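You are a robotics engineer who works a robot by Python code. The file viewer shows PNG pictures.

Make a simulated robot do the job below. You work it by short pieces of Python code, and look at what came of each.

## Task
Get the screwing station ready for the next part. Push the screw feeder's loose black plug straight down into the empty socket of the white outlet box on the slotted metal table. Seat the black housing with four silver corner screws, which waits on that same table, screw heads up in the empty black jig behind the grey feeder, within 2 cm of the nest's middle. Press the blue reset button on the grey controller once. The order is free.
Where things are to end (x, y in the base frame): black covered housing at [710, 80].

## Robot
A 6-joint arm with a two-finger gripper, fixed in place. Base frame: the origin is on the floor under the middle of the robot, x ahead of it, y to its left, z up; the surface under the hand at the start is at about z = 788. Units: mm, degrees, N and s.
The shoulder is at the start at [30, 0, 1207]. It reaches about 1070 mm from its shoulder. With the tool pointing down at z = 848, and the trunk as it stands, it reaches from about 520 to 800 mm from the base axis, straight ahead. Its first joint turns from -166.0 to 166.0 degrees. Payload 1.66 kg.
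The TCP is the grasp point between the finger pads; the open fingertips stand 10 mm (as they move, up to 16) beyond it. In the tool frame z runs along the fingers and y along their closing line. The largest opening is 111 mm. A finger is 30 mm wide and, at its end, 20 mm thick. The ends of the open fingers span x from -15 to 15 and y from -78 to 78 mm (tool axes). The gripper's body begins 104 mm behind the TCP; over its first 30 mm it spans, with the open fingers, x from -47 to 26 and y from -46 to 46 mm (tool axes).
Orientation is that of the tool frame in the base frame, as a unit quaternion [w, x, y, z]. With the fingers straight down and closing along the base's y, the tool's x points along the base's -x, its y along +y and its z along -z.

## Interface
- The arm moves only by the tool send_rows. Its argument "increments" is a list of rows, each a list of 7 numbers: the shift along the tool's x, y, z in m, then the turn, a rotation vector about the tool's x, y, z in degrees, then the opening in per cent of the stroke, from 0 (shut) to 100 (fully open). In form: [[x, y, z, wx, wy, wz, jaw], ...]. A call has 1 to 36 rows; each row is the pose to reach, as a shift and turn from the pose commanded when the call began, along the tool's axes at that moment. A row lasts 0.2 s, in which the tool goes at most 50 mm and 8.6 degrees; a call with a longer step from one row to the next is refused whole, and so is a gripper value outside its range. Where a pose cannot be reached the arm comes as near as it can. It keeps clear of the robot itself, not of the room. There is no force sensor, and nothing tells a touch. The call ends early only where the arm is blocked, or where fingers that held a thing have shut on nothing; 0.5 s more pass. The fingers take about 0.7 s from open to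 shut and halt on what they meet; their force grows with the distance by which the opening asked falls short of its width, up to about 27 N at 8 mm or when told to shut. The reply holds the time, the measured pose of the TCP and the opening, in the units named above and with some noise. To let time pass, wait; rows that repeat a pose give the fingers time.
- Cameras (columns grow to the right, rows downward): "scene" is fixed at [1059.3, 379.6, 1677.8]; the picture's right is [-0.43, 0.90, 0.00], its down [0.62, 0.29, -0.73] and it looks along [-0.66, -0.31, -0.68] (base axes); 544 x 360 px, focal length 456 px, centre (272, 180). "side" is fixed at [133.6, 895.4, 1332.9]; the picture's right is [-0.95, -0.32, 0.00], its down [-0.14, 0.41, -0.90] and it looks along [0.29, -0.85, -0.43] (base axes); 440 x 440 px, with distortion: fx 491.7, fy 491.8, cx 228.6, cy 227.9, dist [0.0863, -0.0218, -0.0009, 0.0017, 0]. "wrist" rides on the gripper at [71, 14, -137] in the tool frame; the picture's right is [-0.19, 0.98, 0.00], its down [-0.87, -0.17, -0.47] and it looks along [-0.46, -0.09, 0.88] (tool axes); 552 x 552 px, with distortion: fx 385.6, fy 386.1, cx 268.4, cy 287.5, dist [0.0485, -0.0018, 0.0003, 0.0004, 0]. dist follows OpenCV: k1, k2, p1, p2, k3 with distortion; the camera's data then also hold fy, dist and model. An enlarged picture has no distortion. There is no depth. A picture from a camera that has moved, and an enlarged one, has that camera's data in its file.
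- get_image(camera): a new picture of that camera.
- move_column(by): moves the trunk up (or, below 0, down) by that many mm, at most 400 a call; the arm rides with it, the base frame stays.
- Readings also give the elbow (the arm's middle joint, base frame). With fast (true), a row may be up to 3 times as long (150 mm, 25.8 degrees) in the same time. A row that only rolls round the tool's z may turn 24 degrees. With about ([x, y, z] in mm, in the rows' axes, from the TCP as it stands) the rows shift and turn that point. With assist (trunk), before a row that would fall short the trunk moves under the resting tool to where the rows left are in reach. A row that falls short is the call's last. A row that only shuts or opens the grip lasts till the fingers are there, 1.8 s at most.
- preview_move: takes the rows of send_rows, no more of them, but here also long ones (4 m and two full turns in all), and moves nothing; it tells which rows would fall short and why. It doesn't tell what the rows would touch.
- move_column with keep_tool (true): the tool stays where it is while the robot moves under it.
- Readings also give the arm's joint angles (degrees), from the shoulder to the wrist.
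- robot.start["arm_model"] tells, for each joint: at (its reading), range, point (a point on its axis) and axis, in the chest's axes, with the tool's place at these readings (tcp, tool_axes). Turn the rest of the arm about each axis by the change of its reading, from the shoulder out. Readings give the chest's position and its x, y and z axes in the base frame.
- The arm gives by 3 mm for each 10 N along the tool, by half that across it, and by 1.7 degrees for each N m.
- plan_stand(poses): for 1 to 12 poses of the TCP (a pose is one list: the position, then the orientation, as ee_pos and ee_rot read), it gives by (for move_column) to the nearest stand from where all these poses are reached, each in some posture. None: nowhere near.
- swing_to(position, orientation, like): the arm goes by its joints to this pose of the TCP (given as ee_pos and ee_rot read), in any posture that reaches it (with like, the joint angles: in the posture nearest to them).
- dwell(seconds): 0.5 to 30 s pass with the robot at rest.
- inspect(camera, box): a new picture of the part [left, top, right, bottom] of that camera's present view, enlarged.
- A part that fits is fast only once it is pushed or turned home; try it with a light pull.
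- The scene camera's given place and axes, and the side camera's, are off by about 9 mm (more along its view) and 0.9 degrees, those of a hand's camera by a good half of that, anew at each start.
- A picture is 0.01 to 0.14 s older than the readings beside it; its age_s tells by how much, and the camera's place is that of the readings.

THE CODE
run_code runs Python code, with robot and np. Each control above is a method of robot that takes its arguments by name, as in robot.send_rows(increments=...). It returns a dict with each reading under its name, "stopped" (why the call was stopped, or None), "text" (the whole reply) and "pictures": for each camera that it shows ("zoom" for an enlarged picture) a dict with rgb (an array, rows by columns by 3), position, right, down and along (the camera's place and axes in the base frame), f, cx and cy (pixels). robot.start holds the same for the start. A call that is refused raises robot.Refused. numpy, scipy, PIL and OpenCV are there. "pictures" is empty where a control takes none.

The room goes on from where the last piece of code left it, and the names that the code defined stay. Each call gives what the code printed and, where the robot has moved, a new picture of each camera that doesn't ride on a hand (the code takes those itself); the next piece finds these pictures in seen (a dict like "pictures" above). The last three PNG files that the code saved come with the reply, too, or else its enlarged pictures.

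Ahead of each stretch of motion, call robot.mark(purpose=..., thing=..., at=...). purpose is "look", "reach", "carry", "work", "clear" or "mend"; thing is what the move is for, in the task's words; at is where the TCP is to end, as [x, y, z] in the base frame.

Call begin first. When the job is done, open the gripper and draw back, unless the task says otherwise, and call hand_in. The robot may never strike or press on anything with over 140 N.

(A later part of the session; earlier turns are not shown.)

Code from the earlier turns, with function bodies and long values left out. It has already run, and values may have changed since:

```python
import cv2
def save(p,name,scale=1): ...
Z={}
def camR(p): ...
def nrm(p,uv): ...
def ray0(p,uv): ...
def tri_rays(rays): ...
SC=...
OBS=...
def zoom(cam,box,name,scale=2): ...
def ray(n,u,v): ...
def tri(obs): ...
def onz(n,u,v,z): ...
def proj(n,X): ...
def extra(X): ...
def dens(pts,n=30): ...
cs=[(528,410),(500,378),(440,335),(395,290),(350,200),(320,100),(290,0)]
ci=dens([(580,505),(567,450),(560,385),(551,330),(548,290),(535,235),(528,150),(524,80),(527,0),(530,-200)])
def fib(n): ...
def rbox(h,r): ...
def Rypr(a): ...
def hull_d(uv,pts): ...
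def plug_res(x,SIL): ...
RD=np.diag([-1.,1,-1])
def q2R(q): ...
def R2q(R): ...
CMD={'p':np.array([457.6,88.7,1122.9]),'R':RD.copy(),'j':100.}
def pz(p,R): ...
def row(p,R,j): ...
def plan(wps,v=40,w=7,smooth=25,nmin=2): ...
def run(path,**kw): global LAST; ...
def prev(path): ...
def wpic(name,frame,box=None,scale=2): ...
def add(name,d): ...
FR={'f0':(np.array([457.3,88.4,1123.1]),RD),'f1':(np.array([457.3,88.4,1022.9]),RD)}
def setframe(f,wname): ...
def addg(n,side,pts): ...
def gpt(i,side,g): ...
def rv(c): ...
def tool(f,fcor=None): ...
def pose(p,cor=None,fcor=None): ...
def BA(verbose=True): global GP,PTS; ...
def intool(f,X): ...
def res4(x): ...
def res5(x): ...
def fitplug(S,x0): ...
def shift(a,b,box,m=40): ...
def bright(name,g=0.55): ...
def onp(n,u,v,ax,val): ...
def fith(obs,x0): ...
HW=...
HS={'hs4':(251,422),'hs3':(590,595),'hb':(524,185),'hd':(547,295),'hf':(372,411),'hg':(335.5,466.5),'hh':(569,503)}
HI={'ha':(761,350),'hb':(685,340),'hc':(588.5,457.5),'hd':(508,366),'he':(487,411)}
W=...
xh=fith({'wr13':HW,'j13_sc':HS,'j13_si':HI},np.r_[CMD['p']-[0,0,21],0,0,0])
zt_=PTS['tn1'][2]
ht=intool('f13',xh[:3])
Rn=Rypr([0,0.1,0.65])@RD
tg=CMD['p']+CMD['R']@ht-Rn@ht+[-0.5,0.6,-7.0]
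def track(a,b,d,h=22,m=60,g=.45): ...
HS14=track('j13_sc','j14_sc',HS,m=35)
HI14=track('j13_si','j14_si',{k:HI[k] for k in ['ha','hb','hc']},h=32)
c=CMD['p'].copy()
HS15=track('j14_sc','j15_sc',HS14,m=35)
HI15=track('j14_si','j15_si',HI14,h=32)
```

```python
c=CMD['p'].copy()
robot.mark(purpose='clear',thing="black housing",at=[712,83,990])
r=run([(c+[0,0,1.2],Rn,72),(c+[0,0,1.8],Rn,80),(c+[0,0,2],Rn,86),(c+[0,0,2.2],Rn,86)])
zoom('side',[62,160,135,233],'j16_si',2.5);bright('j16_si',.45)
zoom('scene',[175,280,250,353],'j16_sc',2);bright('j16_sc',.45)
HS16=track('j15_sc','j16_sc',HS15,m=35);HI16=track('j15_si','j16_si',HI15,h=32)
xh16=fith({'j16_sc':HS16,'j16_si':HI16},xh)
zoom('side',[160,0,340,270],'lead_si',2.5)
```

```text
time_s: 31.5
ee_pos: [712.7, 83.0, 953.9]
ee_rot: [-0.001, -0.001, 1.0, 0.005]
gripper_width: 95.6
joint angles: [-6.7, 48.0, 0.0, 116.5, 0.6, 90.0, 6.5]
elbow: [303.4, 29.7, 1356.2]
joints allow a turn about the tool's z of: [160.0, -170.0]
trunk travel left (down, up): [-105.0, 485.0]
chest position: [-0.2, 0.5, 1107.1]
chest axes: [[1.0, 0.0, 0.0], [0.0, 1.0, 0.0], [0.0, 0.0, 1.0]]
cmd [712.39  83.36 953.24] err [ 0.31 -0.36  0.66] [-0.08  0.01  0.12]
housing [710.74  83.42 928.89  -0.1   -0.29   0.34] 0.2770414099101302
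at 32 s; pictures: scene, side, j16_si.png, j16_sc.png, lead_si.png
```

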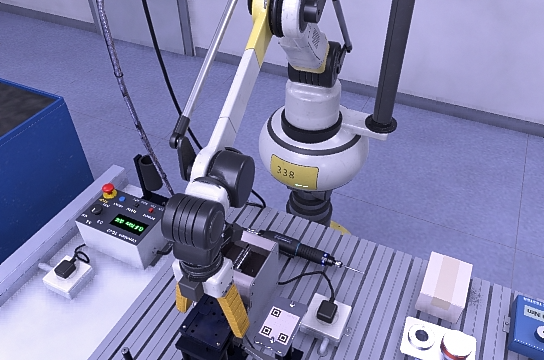

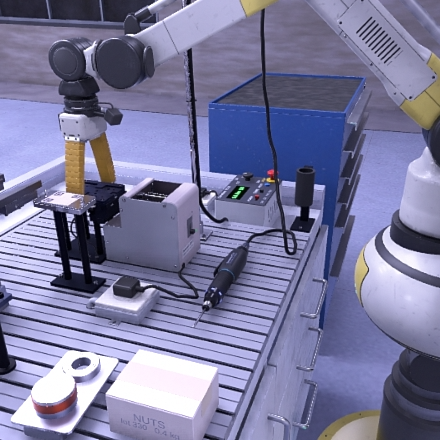

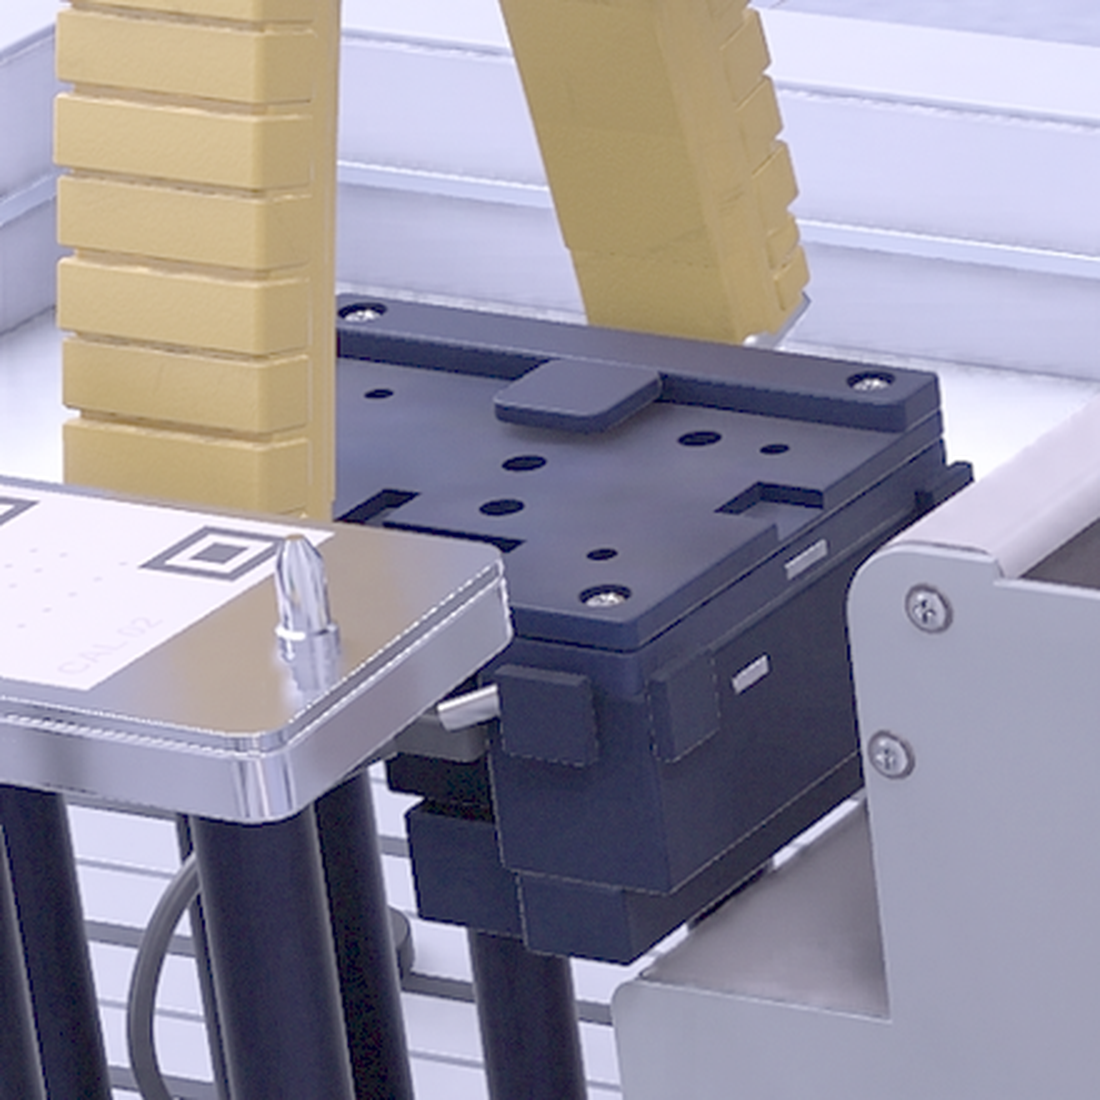

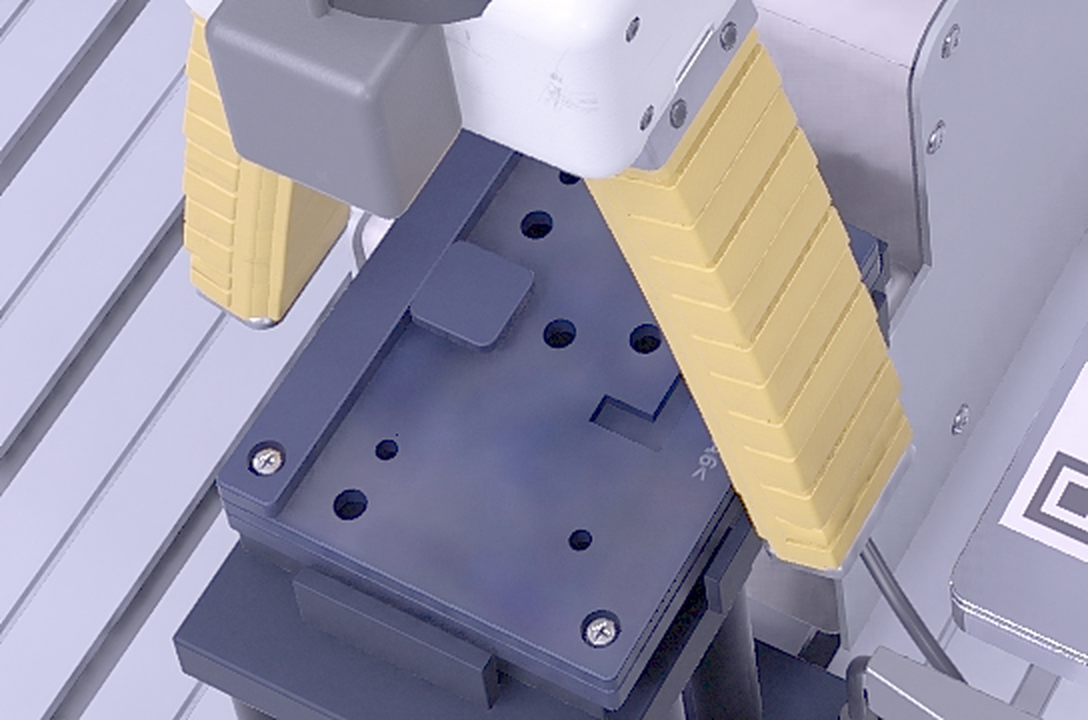

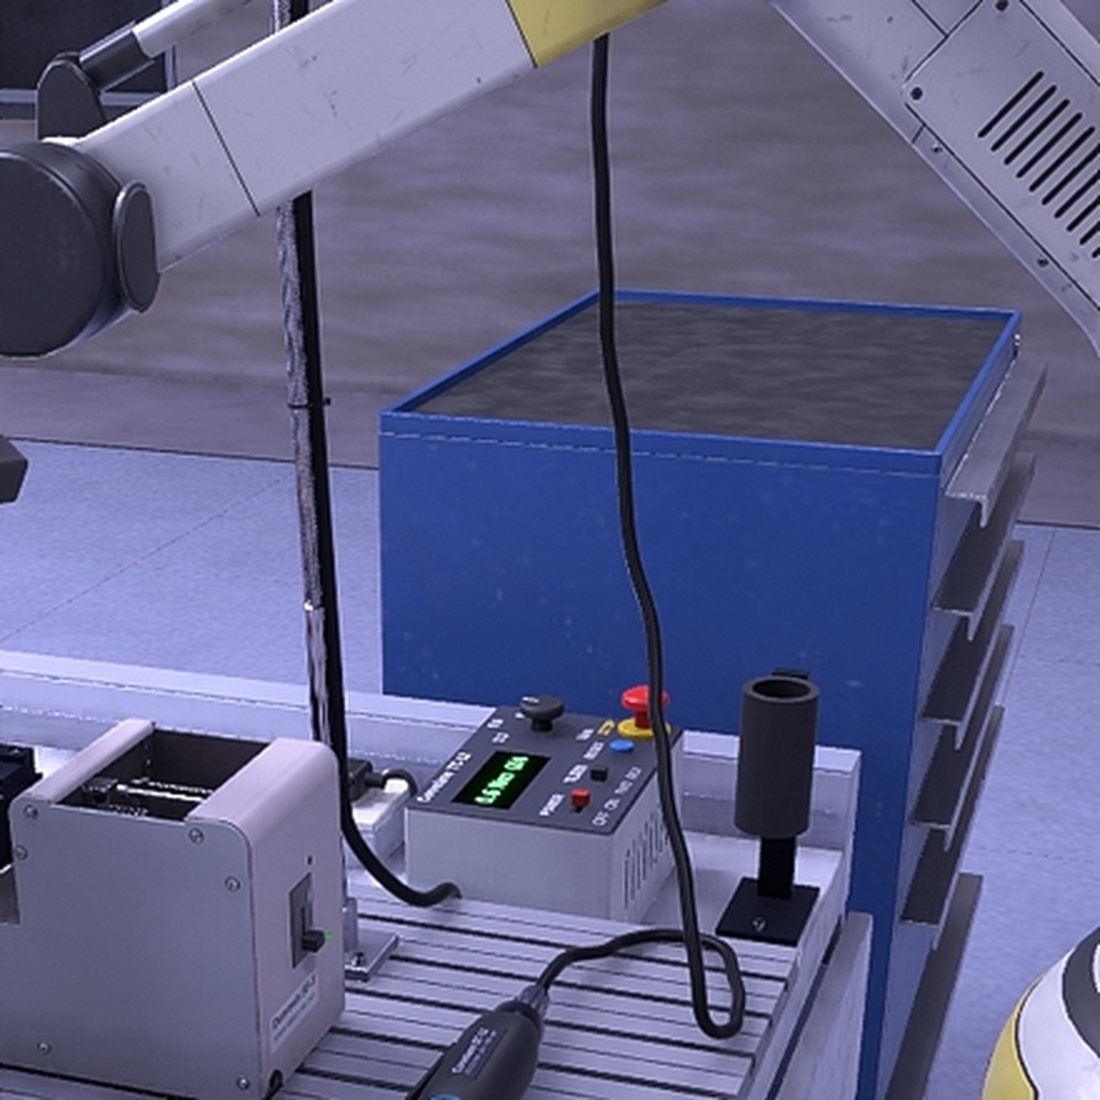

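```python
CAB=np.array([min((tri([('sc0',u,v),('si0',*q)]) for q in ci),key=lambda t:t[1][0])[0] for u,v in cs])
CAB=np.vstack([CAB,CAB[-1]+[10,-8,120],CAB[-1]+[25,-10,250]]);print(CAB)
POLE=np.array([[540,-62,810],[561,-100,1062],[568,-122,1180],[575,-140,1300],[575,-165,1450],[520,-180,1600]])
print('holder',tri([('c_si',739,259),('sc0',293,319)]),'turn',tri([('c_si',417,402),('c_sc',610,284)]),'knob',tri([('c_si',314,285),('c_sc',318,312)]),PTS['blue'],PTS['estop'],PTS['cc1'],PTS['cc2'])
OB=np.vstack([dens(CAB,20),dens(POLE,20)])
def armpts(p,R,j):
    w=p-R[:,2]*250;d=w[:2]-[30,0];rr=np.linalg.norm(d);u=np.r_[d/rr,0];h=w-u*100;s=np.array([30,0,1107.])
    a,b=rr-100,w[2]-1107;D=np.hypot(a,b);q2=np.arctan2(a,b)-np.arccos((374.4**2+D*D-345.6**2)/(2*374.4*D));e=s+374.4*(u*np.sin(q2)+np.array([0,0,np.cos(q2)]))
    L=[(w,68),(h,85)]+[(x,70) for x in np.linspace(h,e,8)]+[(x,75) for x in np.linspace(e,s,8)]
    L+=[(p+R@v,r_) for v,r_ in [([0,0,-180],50),([-10,0,-125],60),([78,14,-145],28),([0,0,-60],55),([0,j*.555+10,0],22),([0,-j*.555-10,0],22)]]
    return L
def clear(path): return [int(min(np.linalg.norm(OB-x,axis=1).min()-r_ for x,r_ in armpts(*a))) for a in path]
def Y(a): return Rypr([a,0,0])@RD
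B=PTS['blue']
c=CMD['p'].copy()
path=plan([(c+[-2,0,65],RD,86),([470,60,1050],Y(-8),50),([335,-35,1065],Y(-28),20),([295,-130,1060],Y(-45),0),([290,-235,1035],Y(-62),0),([B[0]-18,B[1]+8,935],Y(-90),0),([B[0]-8,B[1],B[2]+55],Y(-90),0)],v=46,smooth=22)
path=[(p,R,j if j>=15 else 0) for p,R,j in path]
for a,cl in zip(path,clear(path)): print(a[0],round(a[2]),cl)
prev(path)
```

```text
[[ 311.21  -15.5   819.61]
 [ 335.82  -41.38  888.47]
 [ 367.46 -103.52  961.96]
 [ 393.15 -141.07 1036.8 ]
 [ 419.64 -161.44 1167.12]
 [ 426.92 -170.49 1280.31]
 [ 431.46 -179.37 1376.45]
 [ 441.46 -187.37 1496.45]
 [ 456.46 -189.37 1626.45]]
holder (array([ 346.  , -358.72,  878.73]), [0.9, 0.9]) turn (array([ 456.53, -320.52,  821.79]), [0.01, 0.01]) knob (array([ 520.84, -398.26,  833.14]), [0.37, 0.37]) [ 454.82 -370.64  820.22] [ 450.51 -415.8   842.85] [ 562.97 -240.37  811.5 ] [ 426.41 -240.33  812.  ]
[712.01  83.36 964.57] 86 114
[708.47  83.12 998.35] 86 118
[ 673.83   79.81 1022.68] 81 116
[ 629.11   75.46 1028.98] 74 115
[ 584.32   71.11 1034.89] 67 98
[ 539.54   66.76 1040.81] 60 99
[ 494.83   61.74 1046.7 ] 54 114
[ 452.65   46.7  1051.89] 46 133
[ 415.2    21.44 1056.09] 38 107
[ 378.25   -4.59 1060.19] 30 89
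[ 343.01  -32.85 1063.62] 21 80
[ 320.43  -69.91 1063.13] 0 64
[ 304.47 -108.6  1060.9 ] 0 56
[ 294.76 -149.06 1055.13] 0 57
[ 292.15 -191.5  1045.32] 0 65
[ 296.42 -232.31 1032.78] 0 76
[ 322.45 -263.14 1012.92] 0 71
[ 352.88 -289.66  992.18] 0 59
[ 383.33 -316.15  971.43] 0 56
[ 413.65 -342.5   950.32] 0 54
[ 437.57 -363.09  918.93] 0 61
[ 444.93 -369.13  886.31] 0 66
[ 446.82 -370.64  875.22] 0 67
23 every row is in reach
at 32 s; pictures: scene, side
```

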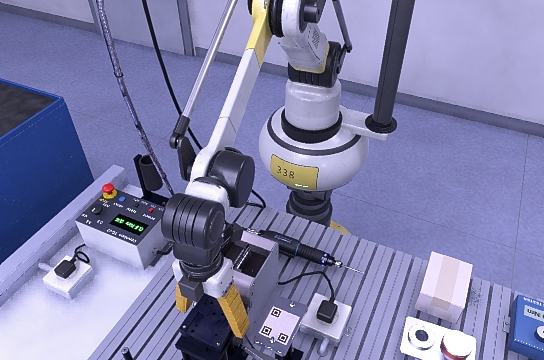

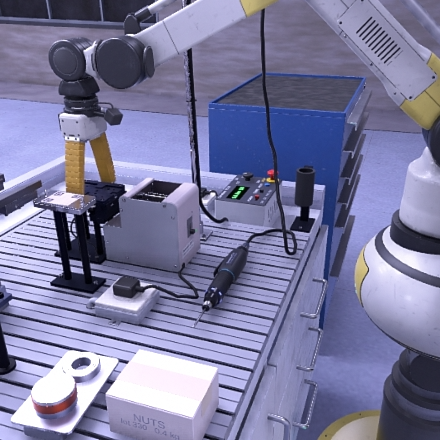

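```python
robot.mark(purpose='reach',thing="blue reset button",at=[447,-371,838])
r=run(path)
wpic('wr17','f17');setframe('f17','wr17')
zoom('scene',[70,125,170,225],'b17_sc',2)
zoom('side',[220,105,310,195],'b17_si',2.5)
```

```text
time_s: 36.5
ee_pos: [447.2, -369.3, 874.4]
ee_rot: [-0.002, 0.706, 0.708, 0.0]
gripper_width: 0.0
joint angles: [41.5, 40.0, 0.0, 141.1, -0.1, 90.2, 48.3]
elbow: [210.8, -158.3, 1391.7]
joints allow a turn about the tool's z of: [120.0, -220.0]
trunk travel left (down, up): [-105.0, 485.0]
chest position: [-0.1, 0.4, 1107.1]
chest axes: [[1.0, 0.0, -0.0001], [0.0, 1.0, 0.0001], [0.0001, -0.0001, 1.0]]
cmd [ 446.82 -370.64  875.22] err [ 0.38  1.34 -0.82] [0.16 0.16 0.16]
cam-derived [-0.15  0.91 -0.58] [-0.08  0.19  0.18] read [ 0.38  1.34 -0.82] [0.16 0.16 0.16]
at 37 s; pictures: scene, side, wr17.png, b17_sc.png, b17_si.png
```

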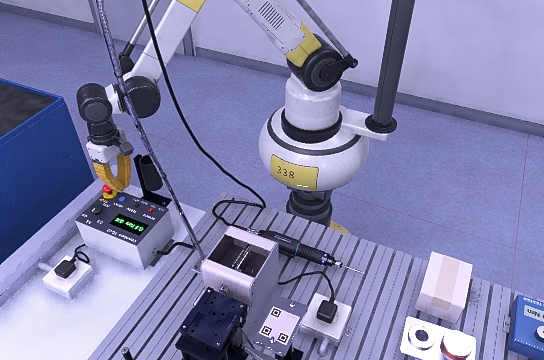

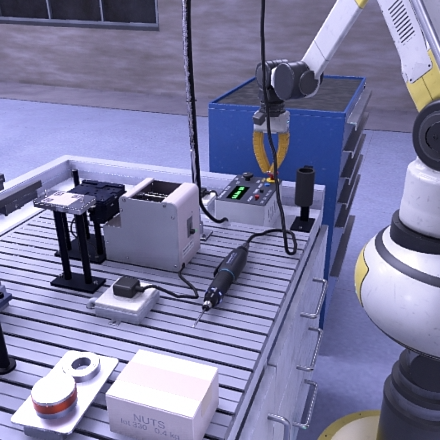

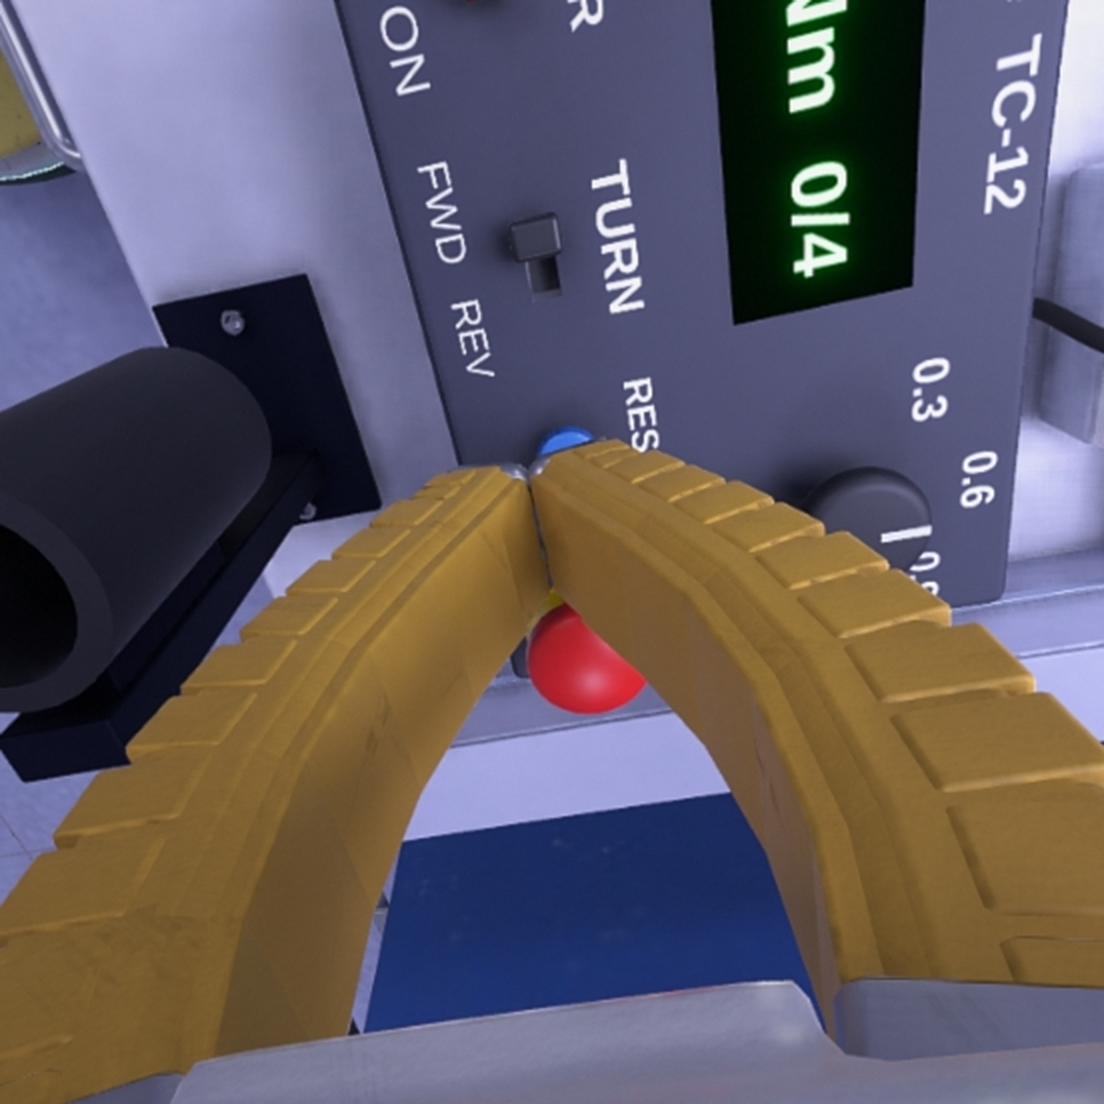

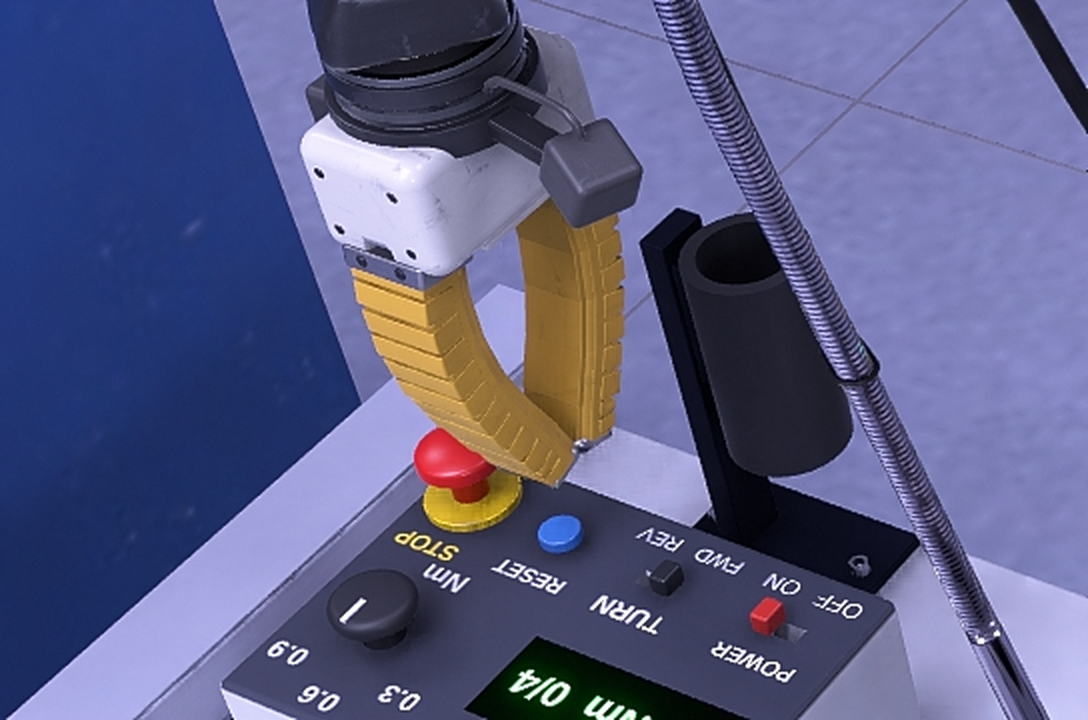

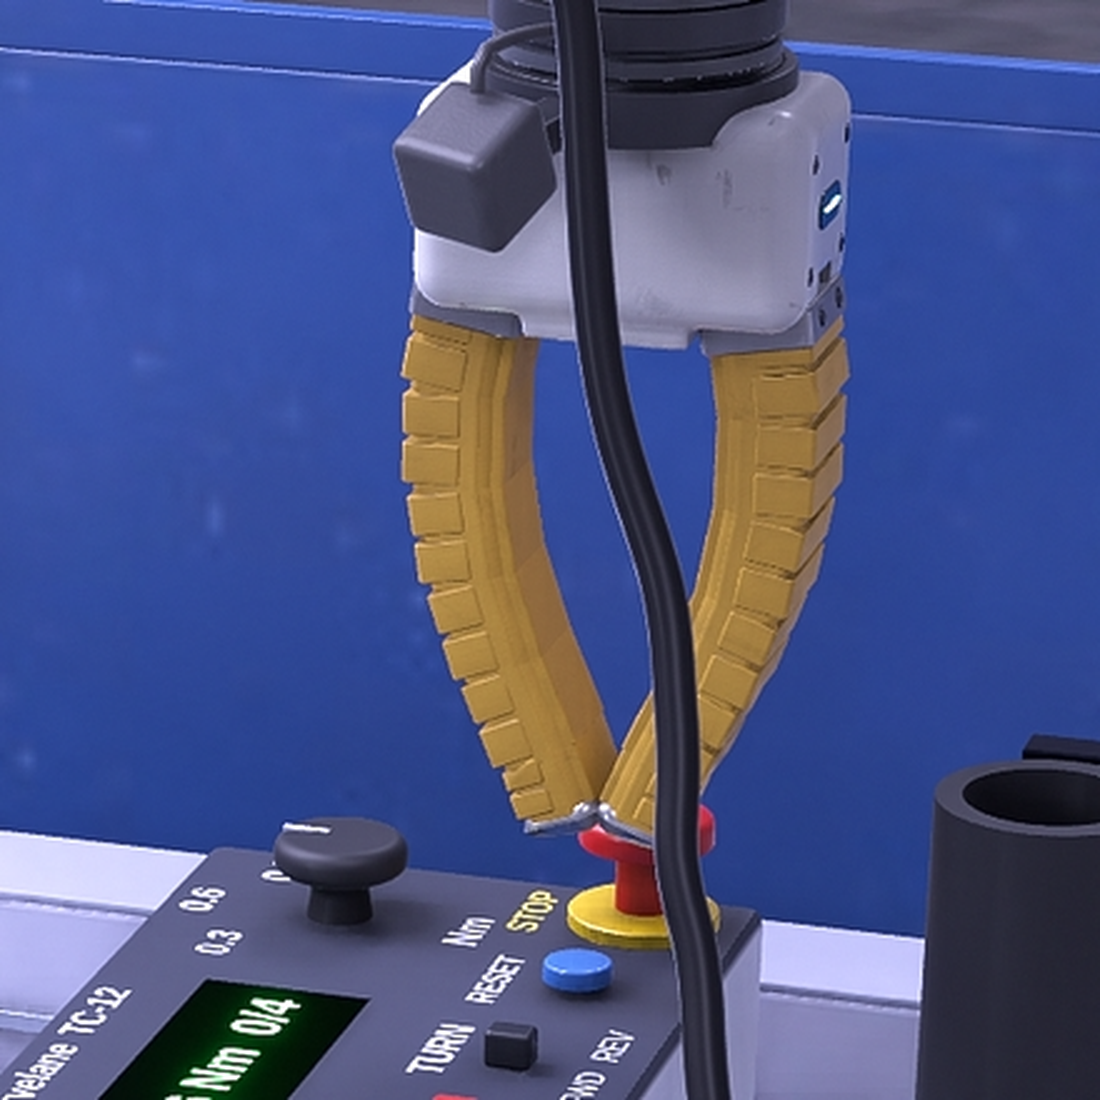

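```python
for f in ['f14','f15']: FR.pop(f,None)
Z['b17_sc']['frame']=Z['b17_si']['frame']='f17'
addg('b17_sc',1,[(319,173),(392,197),(340,230),(411,254)])
addg('b17_si',-1,[(847,133),(816,163),(842,243),(811,276)])
add('b17_sc',{'blue':(559.5,532),'holdscrew':(859,562),'turn':(665,572),'d1':(537,636)})
add('b17_si',{'blue':(577,964),'turn':(511,1033),'d1':(370,999),'d2':(205,979)})
add('wr17',{'holdscrew':(231,323),'turn':(534,239),'d1':(734,325),'d2':(913,286)})
add('c_sc',{'d2':(411,422),'d1':(482,348)})
BA(['blue','turn','d1','d2','estop','holdscrew'])
zoom('scene',[85,165,145,225],'b17z_sc',2)
zoom('side',[228,145,301,218],'b17z_si',2.5)
X,e=tri([('b17_sc',556,488),('b17_si',528,833)]);print(X,e,intool('f17',X),tool('f17')[0])
X,e=tri([('b17_sc',576,463),('b17_si',582,825)]);print(X,e,intool('f17',X))
```

```text
cost 82.55493672966972 GP [  15.31   43.66 -142.92 -118.85] [0.04 0.15 1.53 1.53]
scene [-2.92 -3.62 -8.04  0.73 -0.69  0.08] +- [0.96 1.44 1.28 0.07 0.06 0.05]
side [-2.83  5.11 -0.91 -0.55 -0.2  -0.14] +- [0.83 1.58 1.01 0.06 0.05 0.06]
wrist [-0.31  3.72 10.27 -0.12 -0.23  0.82] +- [0.31 0.8  1.36 0.08 0.08 0.07]
f0 [ 0.21 -0.09 -0.43  0.03  0.   -0.04]
f1 [ 0.01 -0.04  0.31  0.05  0.02 -0.02]
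f10 [-0.4   0.46 -0.61  0.02 -0.15  0.01]
f13 [-0.03 -0.73  0.52 -0.04  0.05  0.  ]
f17 [ 0.16  0.25 -0.86  0.04  0.11  0.07]
f2 [ 0.12  0.21 -0.04 -0.23  0.11 -0.07]
f3 [ 0.01 -0.63  0.27 -0.03 -0.02  0.06]
f4 [-0.14  0.32 -0.   -0.09  0.03 -0.  ]
f5 [ 0.01  0.01  0.65  0.   -0.03 -0.04]
g_sc [0.7 0.1 0.2 0.3]
g_si [0.2 0.7 0.2 0.4]
g1_sc [0.6 0.4 0.7 0.5]
g1_si [0.7 0.7 0.5 1.1]
g2_si [0.6 0.2 0.6 0.9]
g2_sc [0.5 0.3 2.3 0.9]
g4_si [0.5 0.2 0.5 0.3]
p10_si [0.8 0.3 1.1 1.2]
b17_sc [0.3 0.4 0.8 0.4]
b17_si [0.8 1.7 0.9 0.6]
tip [405.85 290.47 816.17] +- [0.36 0.36 1.54] [1.1, 0.7, 0.7, 0.5, 1.2, 0.9, 2.9, 1.7, 0.3]
blue [ 454.04 -372.29  822.9 ] +- [0.52 0.66 1.75] [0.8, 0.4, 0.4, 0.5]
estop [ 449.76 -417.15  845.93] +- [0.61 0.81 1.81] [0.5, 0.5]
holdscrew [ 344.34 -335.39  722.11] +- [0.58 0.64 1.83] [0.4, 0.4, 0.7, 0.7]
qr1 [673.96 191.1  976.54] +- [0.38 0.37 1.52] [2.4, 2.6, 0.9, 1.4]
ft1 [539.06   7.54 954.81] +- [0.34 0.38 1.58] [4.9, 2.9, 0.4, 0.9]
turn [ 455.72 -321.36  824.81] +- [0.49 0.53 1.73] [0.3, 0.3, 0.4]
d1 [ 497.07 -349.25  817.38] +- [0.51 0.57 1.74] [0.5, 0.7, 0.5, 0.8]
d2 [ 536.88 -349.08  817.29] +- [0.52 0.61 1.74] [0.1, 1.3, 0.8]
[ 462.56 -356.41  859.4 ] [0.03, 0.03] [13.17 15.61 14.46] [ 447.05 -369.65  873.9 ]
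[ 450.41 -356.47  862.25] [0.6, 0.6] [13.16  3.45 11.66]
at 37 s; pictures: b17z_sc.png, b17z_si.png
```

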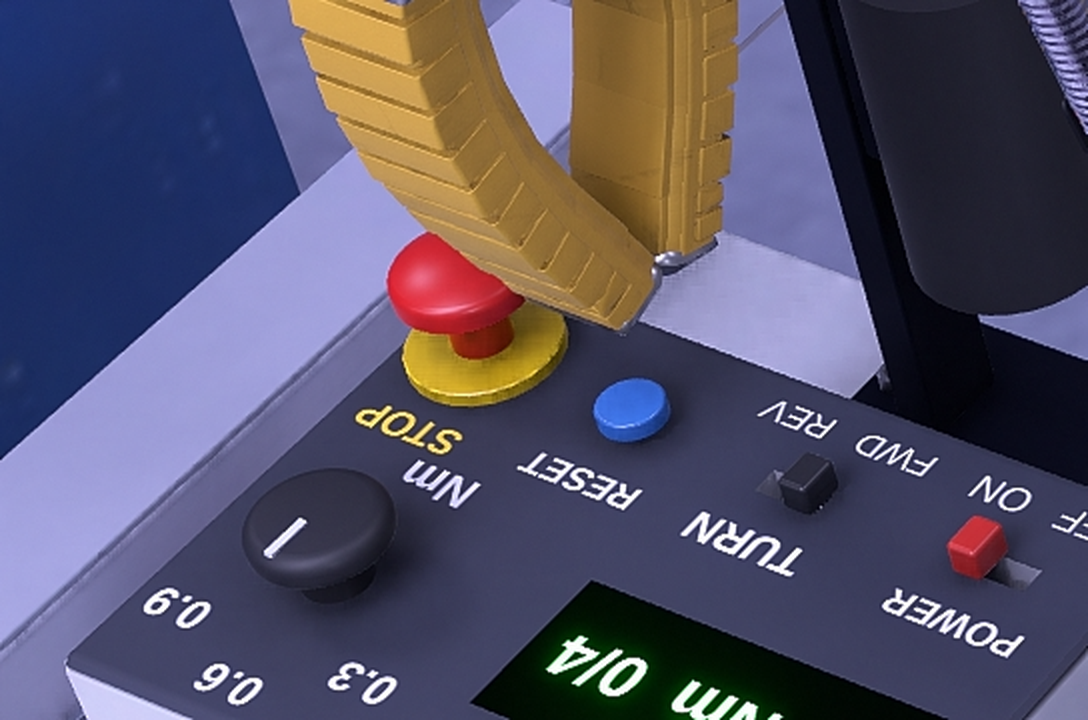

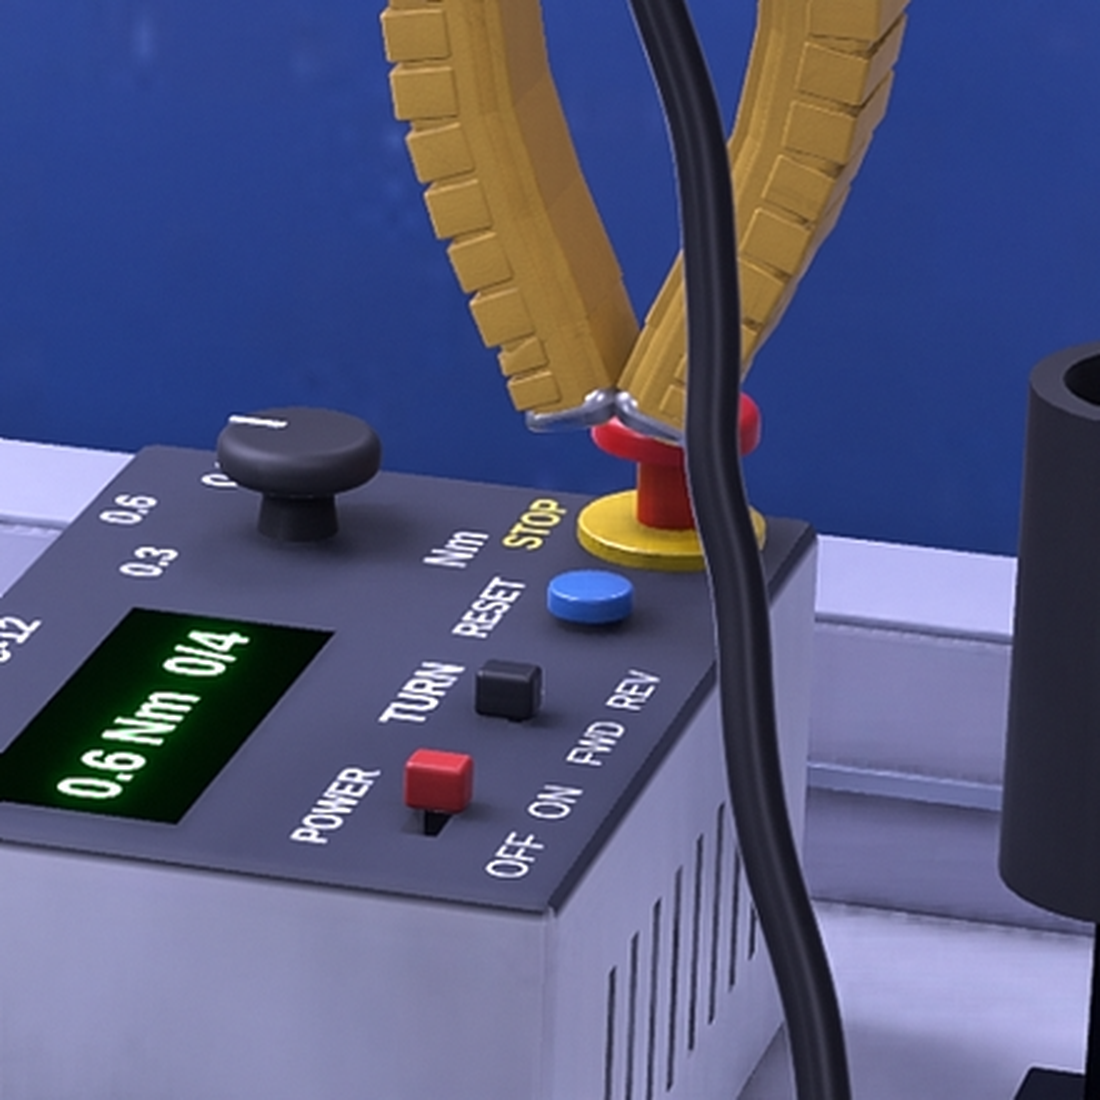

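```python
Rb=Y(-90);bp=np.array([441.5,-371.8,0])
robot.mark(purpose='work',thing="blue reset button",at=[442,-372,834])
path=[(np.array([445.5,-371,869]),Rb,0),(np.array([442.5,-371.6,857]),Rb,0)]+[(bp+[0,0,z],Rb,0) for z in (846,839.5,835.5,832.5,830.5)]
r=run(path)
wpic('b18_wr','f17',[180,150,360,330])
zoom('scene',[85,165,145,225],'b18z_sc',2)
zoom('side',[228,145,301,218],'b18z_si',2.5)
```

```text
time_s: 38.2
ee_pos: [441.6, -371.7, 833.4]
ee_rot: [0.001, 0.706, 0.708, 0.0]
gripper_width: 0.0
joint angles: [42.1, 44.9, 0.0, 146.5, 0.0, 90.0, 47.6]
elbow: [224.2, -175.8, 1370.3]
joints allow a turn about the tool's z of: [120.0, -220.0]
trunk travel left (down, up): [-105.0, 485.0]
chest position: [-0.6, 0.9, 1107.3]
chest axes: [[1.0, 0.0, 0.0005], [0.0, 1.0, -0.0004], [-0.0005, 0.0004, 1.0]]
cmd [ 441.5 -371.8  830.5] err [0.1 0.1 2.9] [-0.08 -0.08  0.16]
at 38 s; pictures: scene, side, b18_wr.png, b18z_sc.png, b18z_si.png
```

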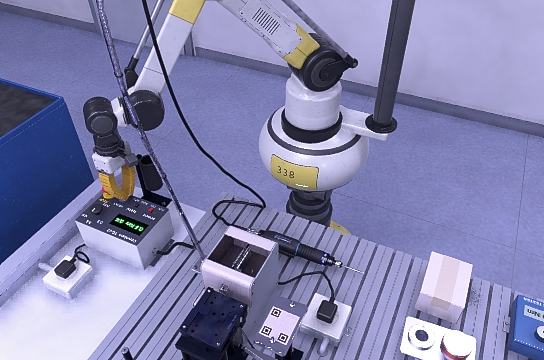

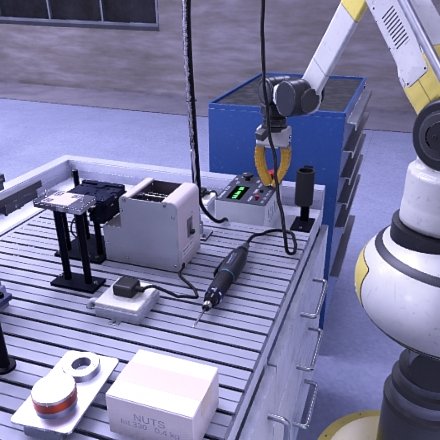

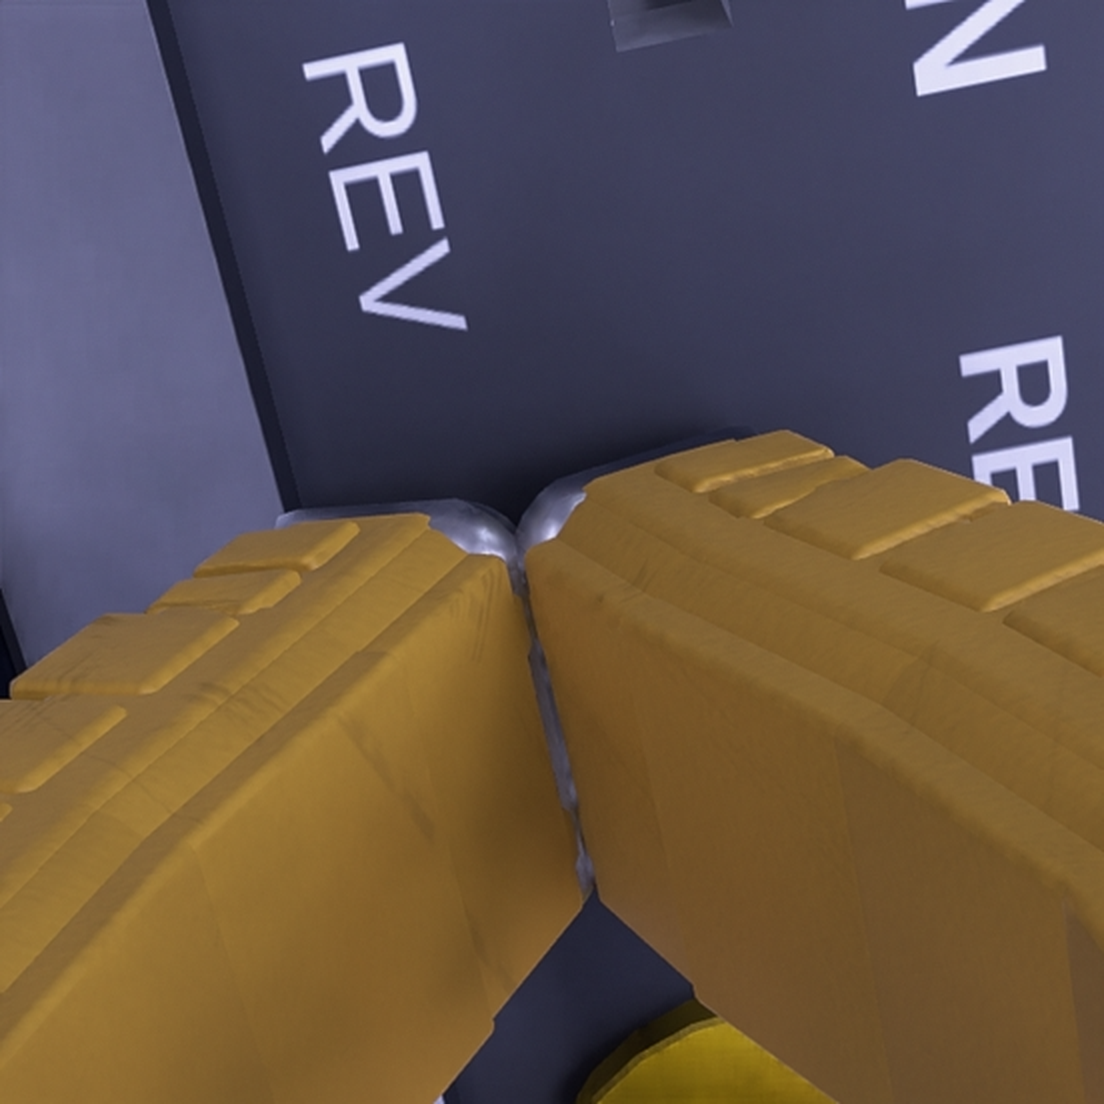

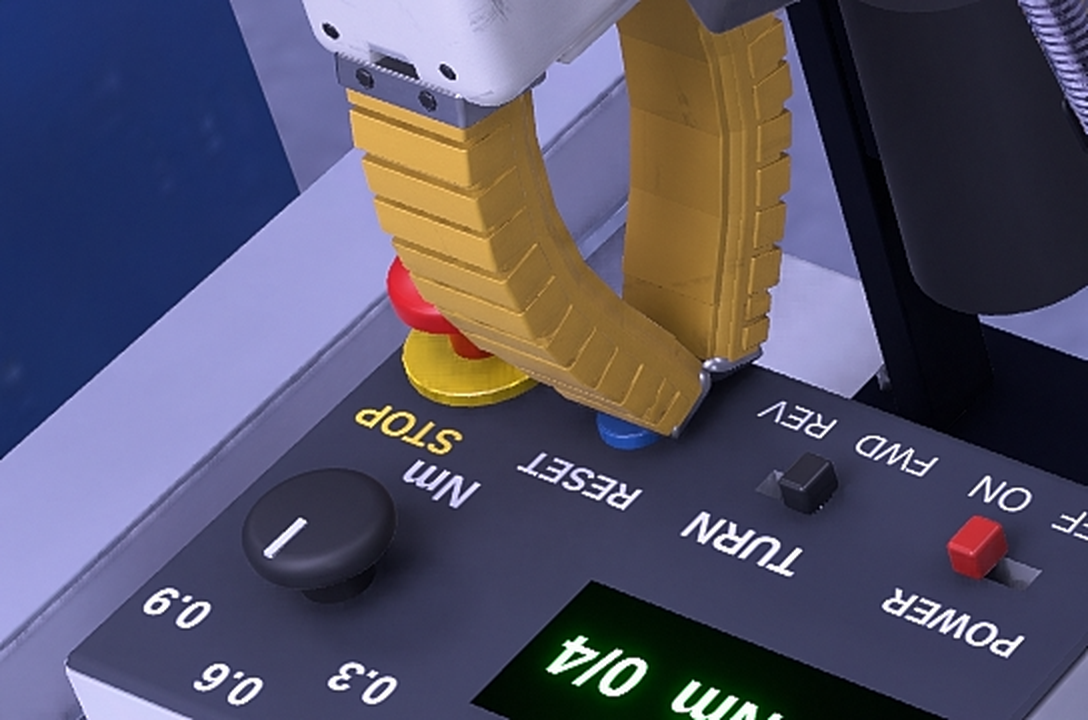

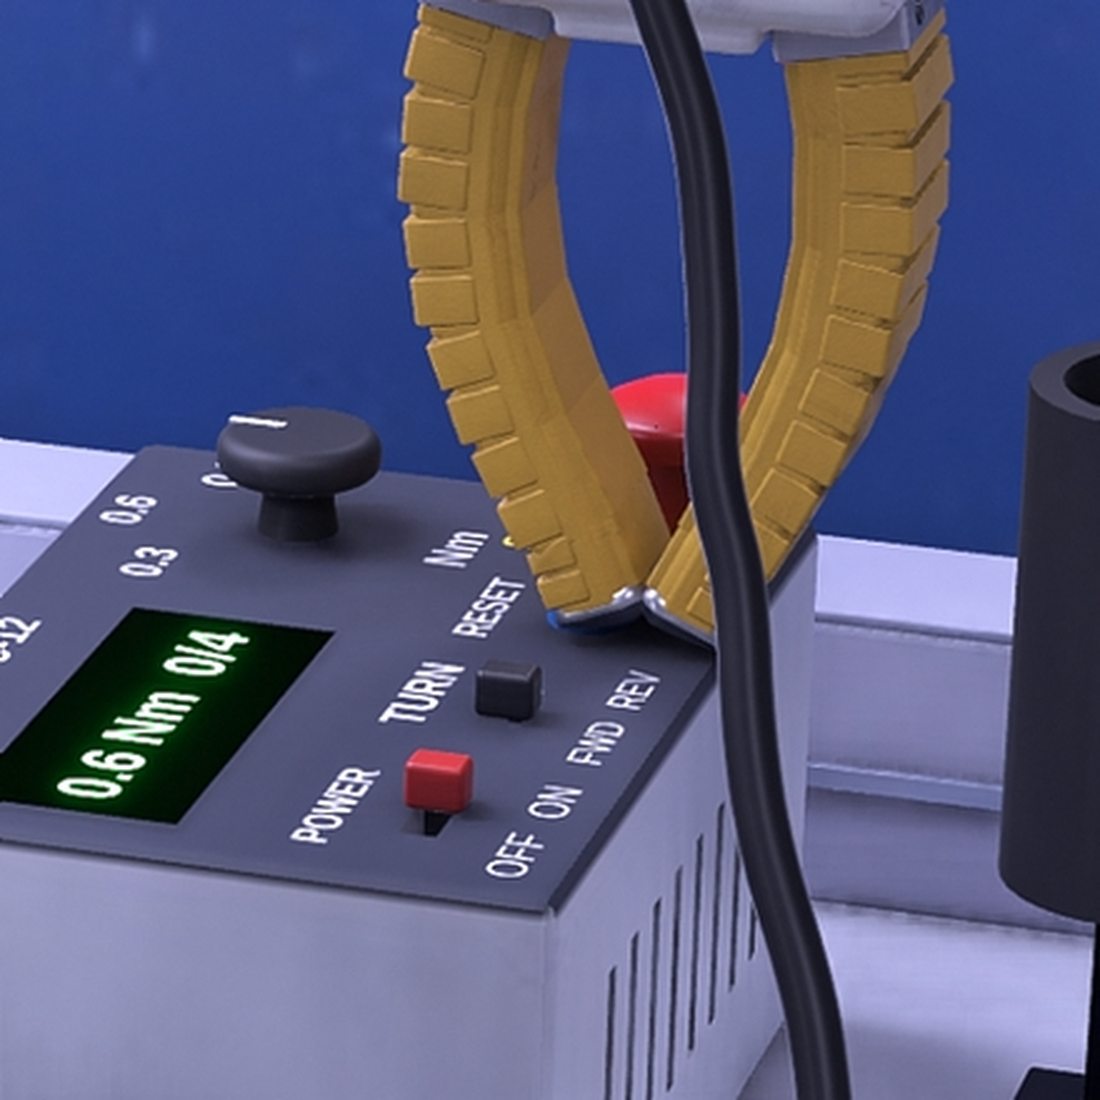

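```python
r=run([(bp+[0,0,828.5],Rb,0)])
zoom('scene',[85,165,145,225],'b19z_sc',2)
for n in ['b17z_sc','b18z_sc','b19z_sc']:
    a=np.asarray(Z[n]['rgb']).astype(float);b=(a[...,2]-a[...,0])[205:235,309:319].mean(1);print(n,np.round(b[10:24]))
print(proj('b17z_sc',PTS['blue'])-proj('b17z_sc',PTS['blue']-[0,0,1]))
```

```text
time_s: 38.8
ee_pos: [440.9, -372.1, 833.2]
ee_rot: [0.002, 0.706, 0.708, 0.0]
gripper_width: 0.0
joint angles: [42.2, 44.9, 0.0, 146.7, 0.0, 89.9, 47.6]
elbow: [224.2, -175.8, 1370.3]
joints allow a turn about the tool's z of: [120.0, -220.0]
trunk travel left (down, up): [-105.0, 485.0]
chest position: [-0.7, 0.9, 1107.2]
chest axes: [[1.0, 0.0, 0.0005], [0.0, 1.0, -0.0004], [-0.0005, 0.0004, 1.0]]
cmd [ 441.5 -371.8  828.5] err [-0.6 -0.3  4.7] [-0.16 -0.16  0.16]
b17z_sc [134. 132. 131. 127. 112.  80.  45.  26.  22.  23.  25.  25.  26.  27.]
b18z_sc [ 91.  93. 100. 113. 122. 124. 122. 119. 102.  69.  37.  22.  19.  19.]
b19z_sc [ 84.  86.  94. 107. 116. 118. 118. 115.  99.  67.  36.  22.  18.  18.]
[[-1.03 -3.16]]
at 39 s; pictures: scene, side, b19z_sc.png
```

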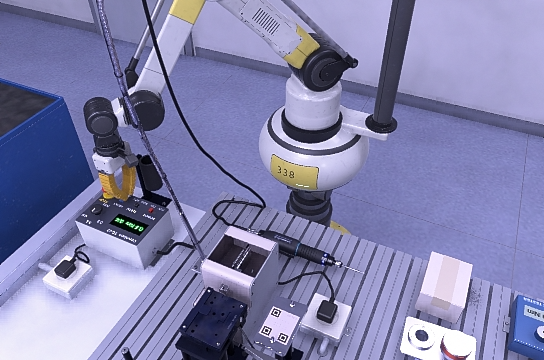

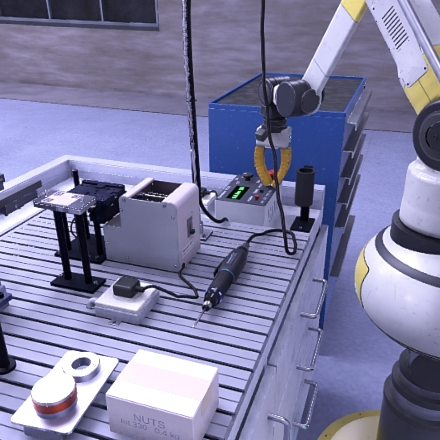

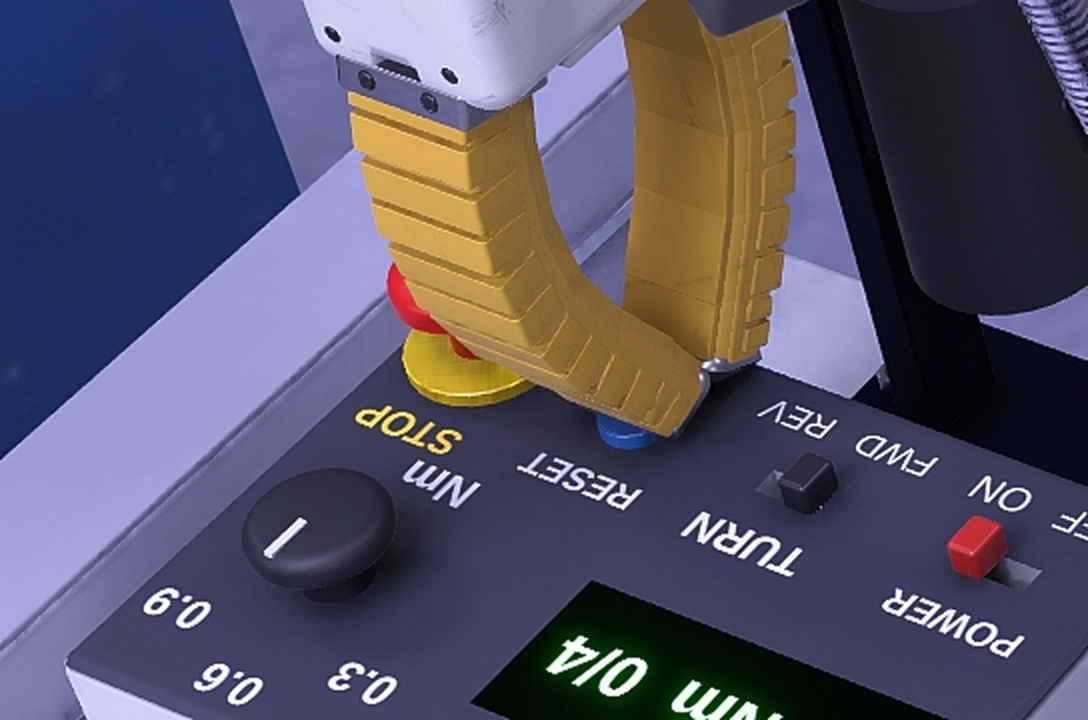

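```python
robot.mark(purpose='clear',thing="blue reset button",at=[442,-372,980])
path=plan([(bp+[0,0,980],Rb,0)],v=30)
path=[(p,R,0 if p[2]<875 else float(np.interp(p[2],[875,970],[20,100]))) for p,R,j in path]
print([(round(a[0][2]),round(a[2])) for a in path],clear(path))
r=run(path)
zoom('scene',[70,165,185,265],'e1',2)
zoom('scene',[170,225,400,360],'e2',2);bright('e2',.7)
zoom('side',[40,160,240,335],'e3',2.5);bright('e3',.7)
for cam,box,n,s_ in [('side',[62,160,135,233],'j20_si',2.5),('scene',[175,280,250,353],'j20_sc',2),('side',[90,245,163,318],'p20_si',2.5)]:
    Z[n]=robot.inspect(camera=cam,box=box)['pictures']['zoom'];Z[n]['cam']=cam;SC[n]=s_
print(HS16,track('j16_sc','j20_sc',HS16,m=20),shift('p9_si','p20_si',(590,540,745,700)))
```

```text
[(835, 0), (854, 0), (879, 23), (904, 45), (930, 66), (955, 87), (974, 100), (980, 100)] [71, 71, 70, 68, 66, 65, 64, 64]
time_s: 40.8
ee_pos: [443.8, -372.5, 980.8]
ee_rot: [0.002, 0.706, 0.708, -0.002]
gripper_width: 111.0
joint angles: [42.0, 28.3, 0.0, 126.4, -0.2, 89.9, 47.8]
elbow: [165.1, -120.6, 1435.3]
joints allow a turn about the tool's z of: [120.0, -220.0]
trunk travel left (down, up): [-105.0, 485.0]
chest position: [-0.2, 0.5, 1107.1]
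chest axes: [[1.0, 0.0, 0.0], [0.0, 1.0, 0.0], [0.0, 0.0, 1.0]]
cmd [ 441.5 -371.8  980. ] err [ 2.3 -0.7  0.8] [-0.32 -0.    0.16]
{'hs4': (266.5, 461.2), 'hs3': (600.3, 630.8), 'hb': (536.9, 224.6), 'hd': (559.2, 333.5), 'hf': (386.2, 449.3), 'hg': (350.1, 504.5), 'hh': (580.1, 539.4)} {'hs4': (266.5, 461.2), 'hs3': (600.3, 630.8), 'hb': (536.9, 224.6), 'hd': (559.2, 333.5), 'hf': (386.2, 449.3), 'hg': (350.1, 504.5), 'hh': (580.1, 539.4)} (np.int64(-1), np.int64(0), 0.931)
at 41 s; pictures: scene, side, e1.png, e2.png, e3.png
```

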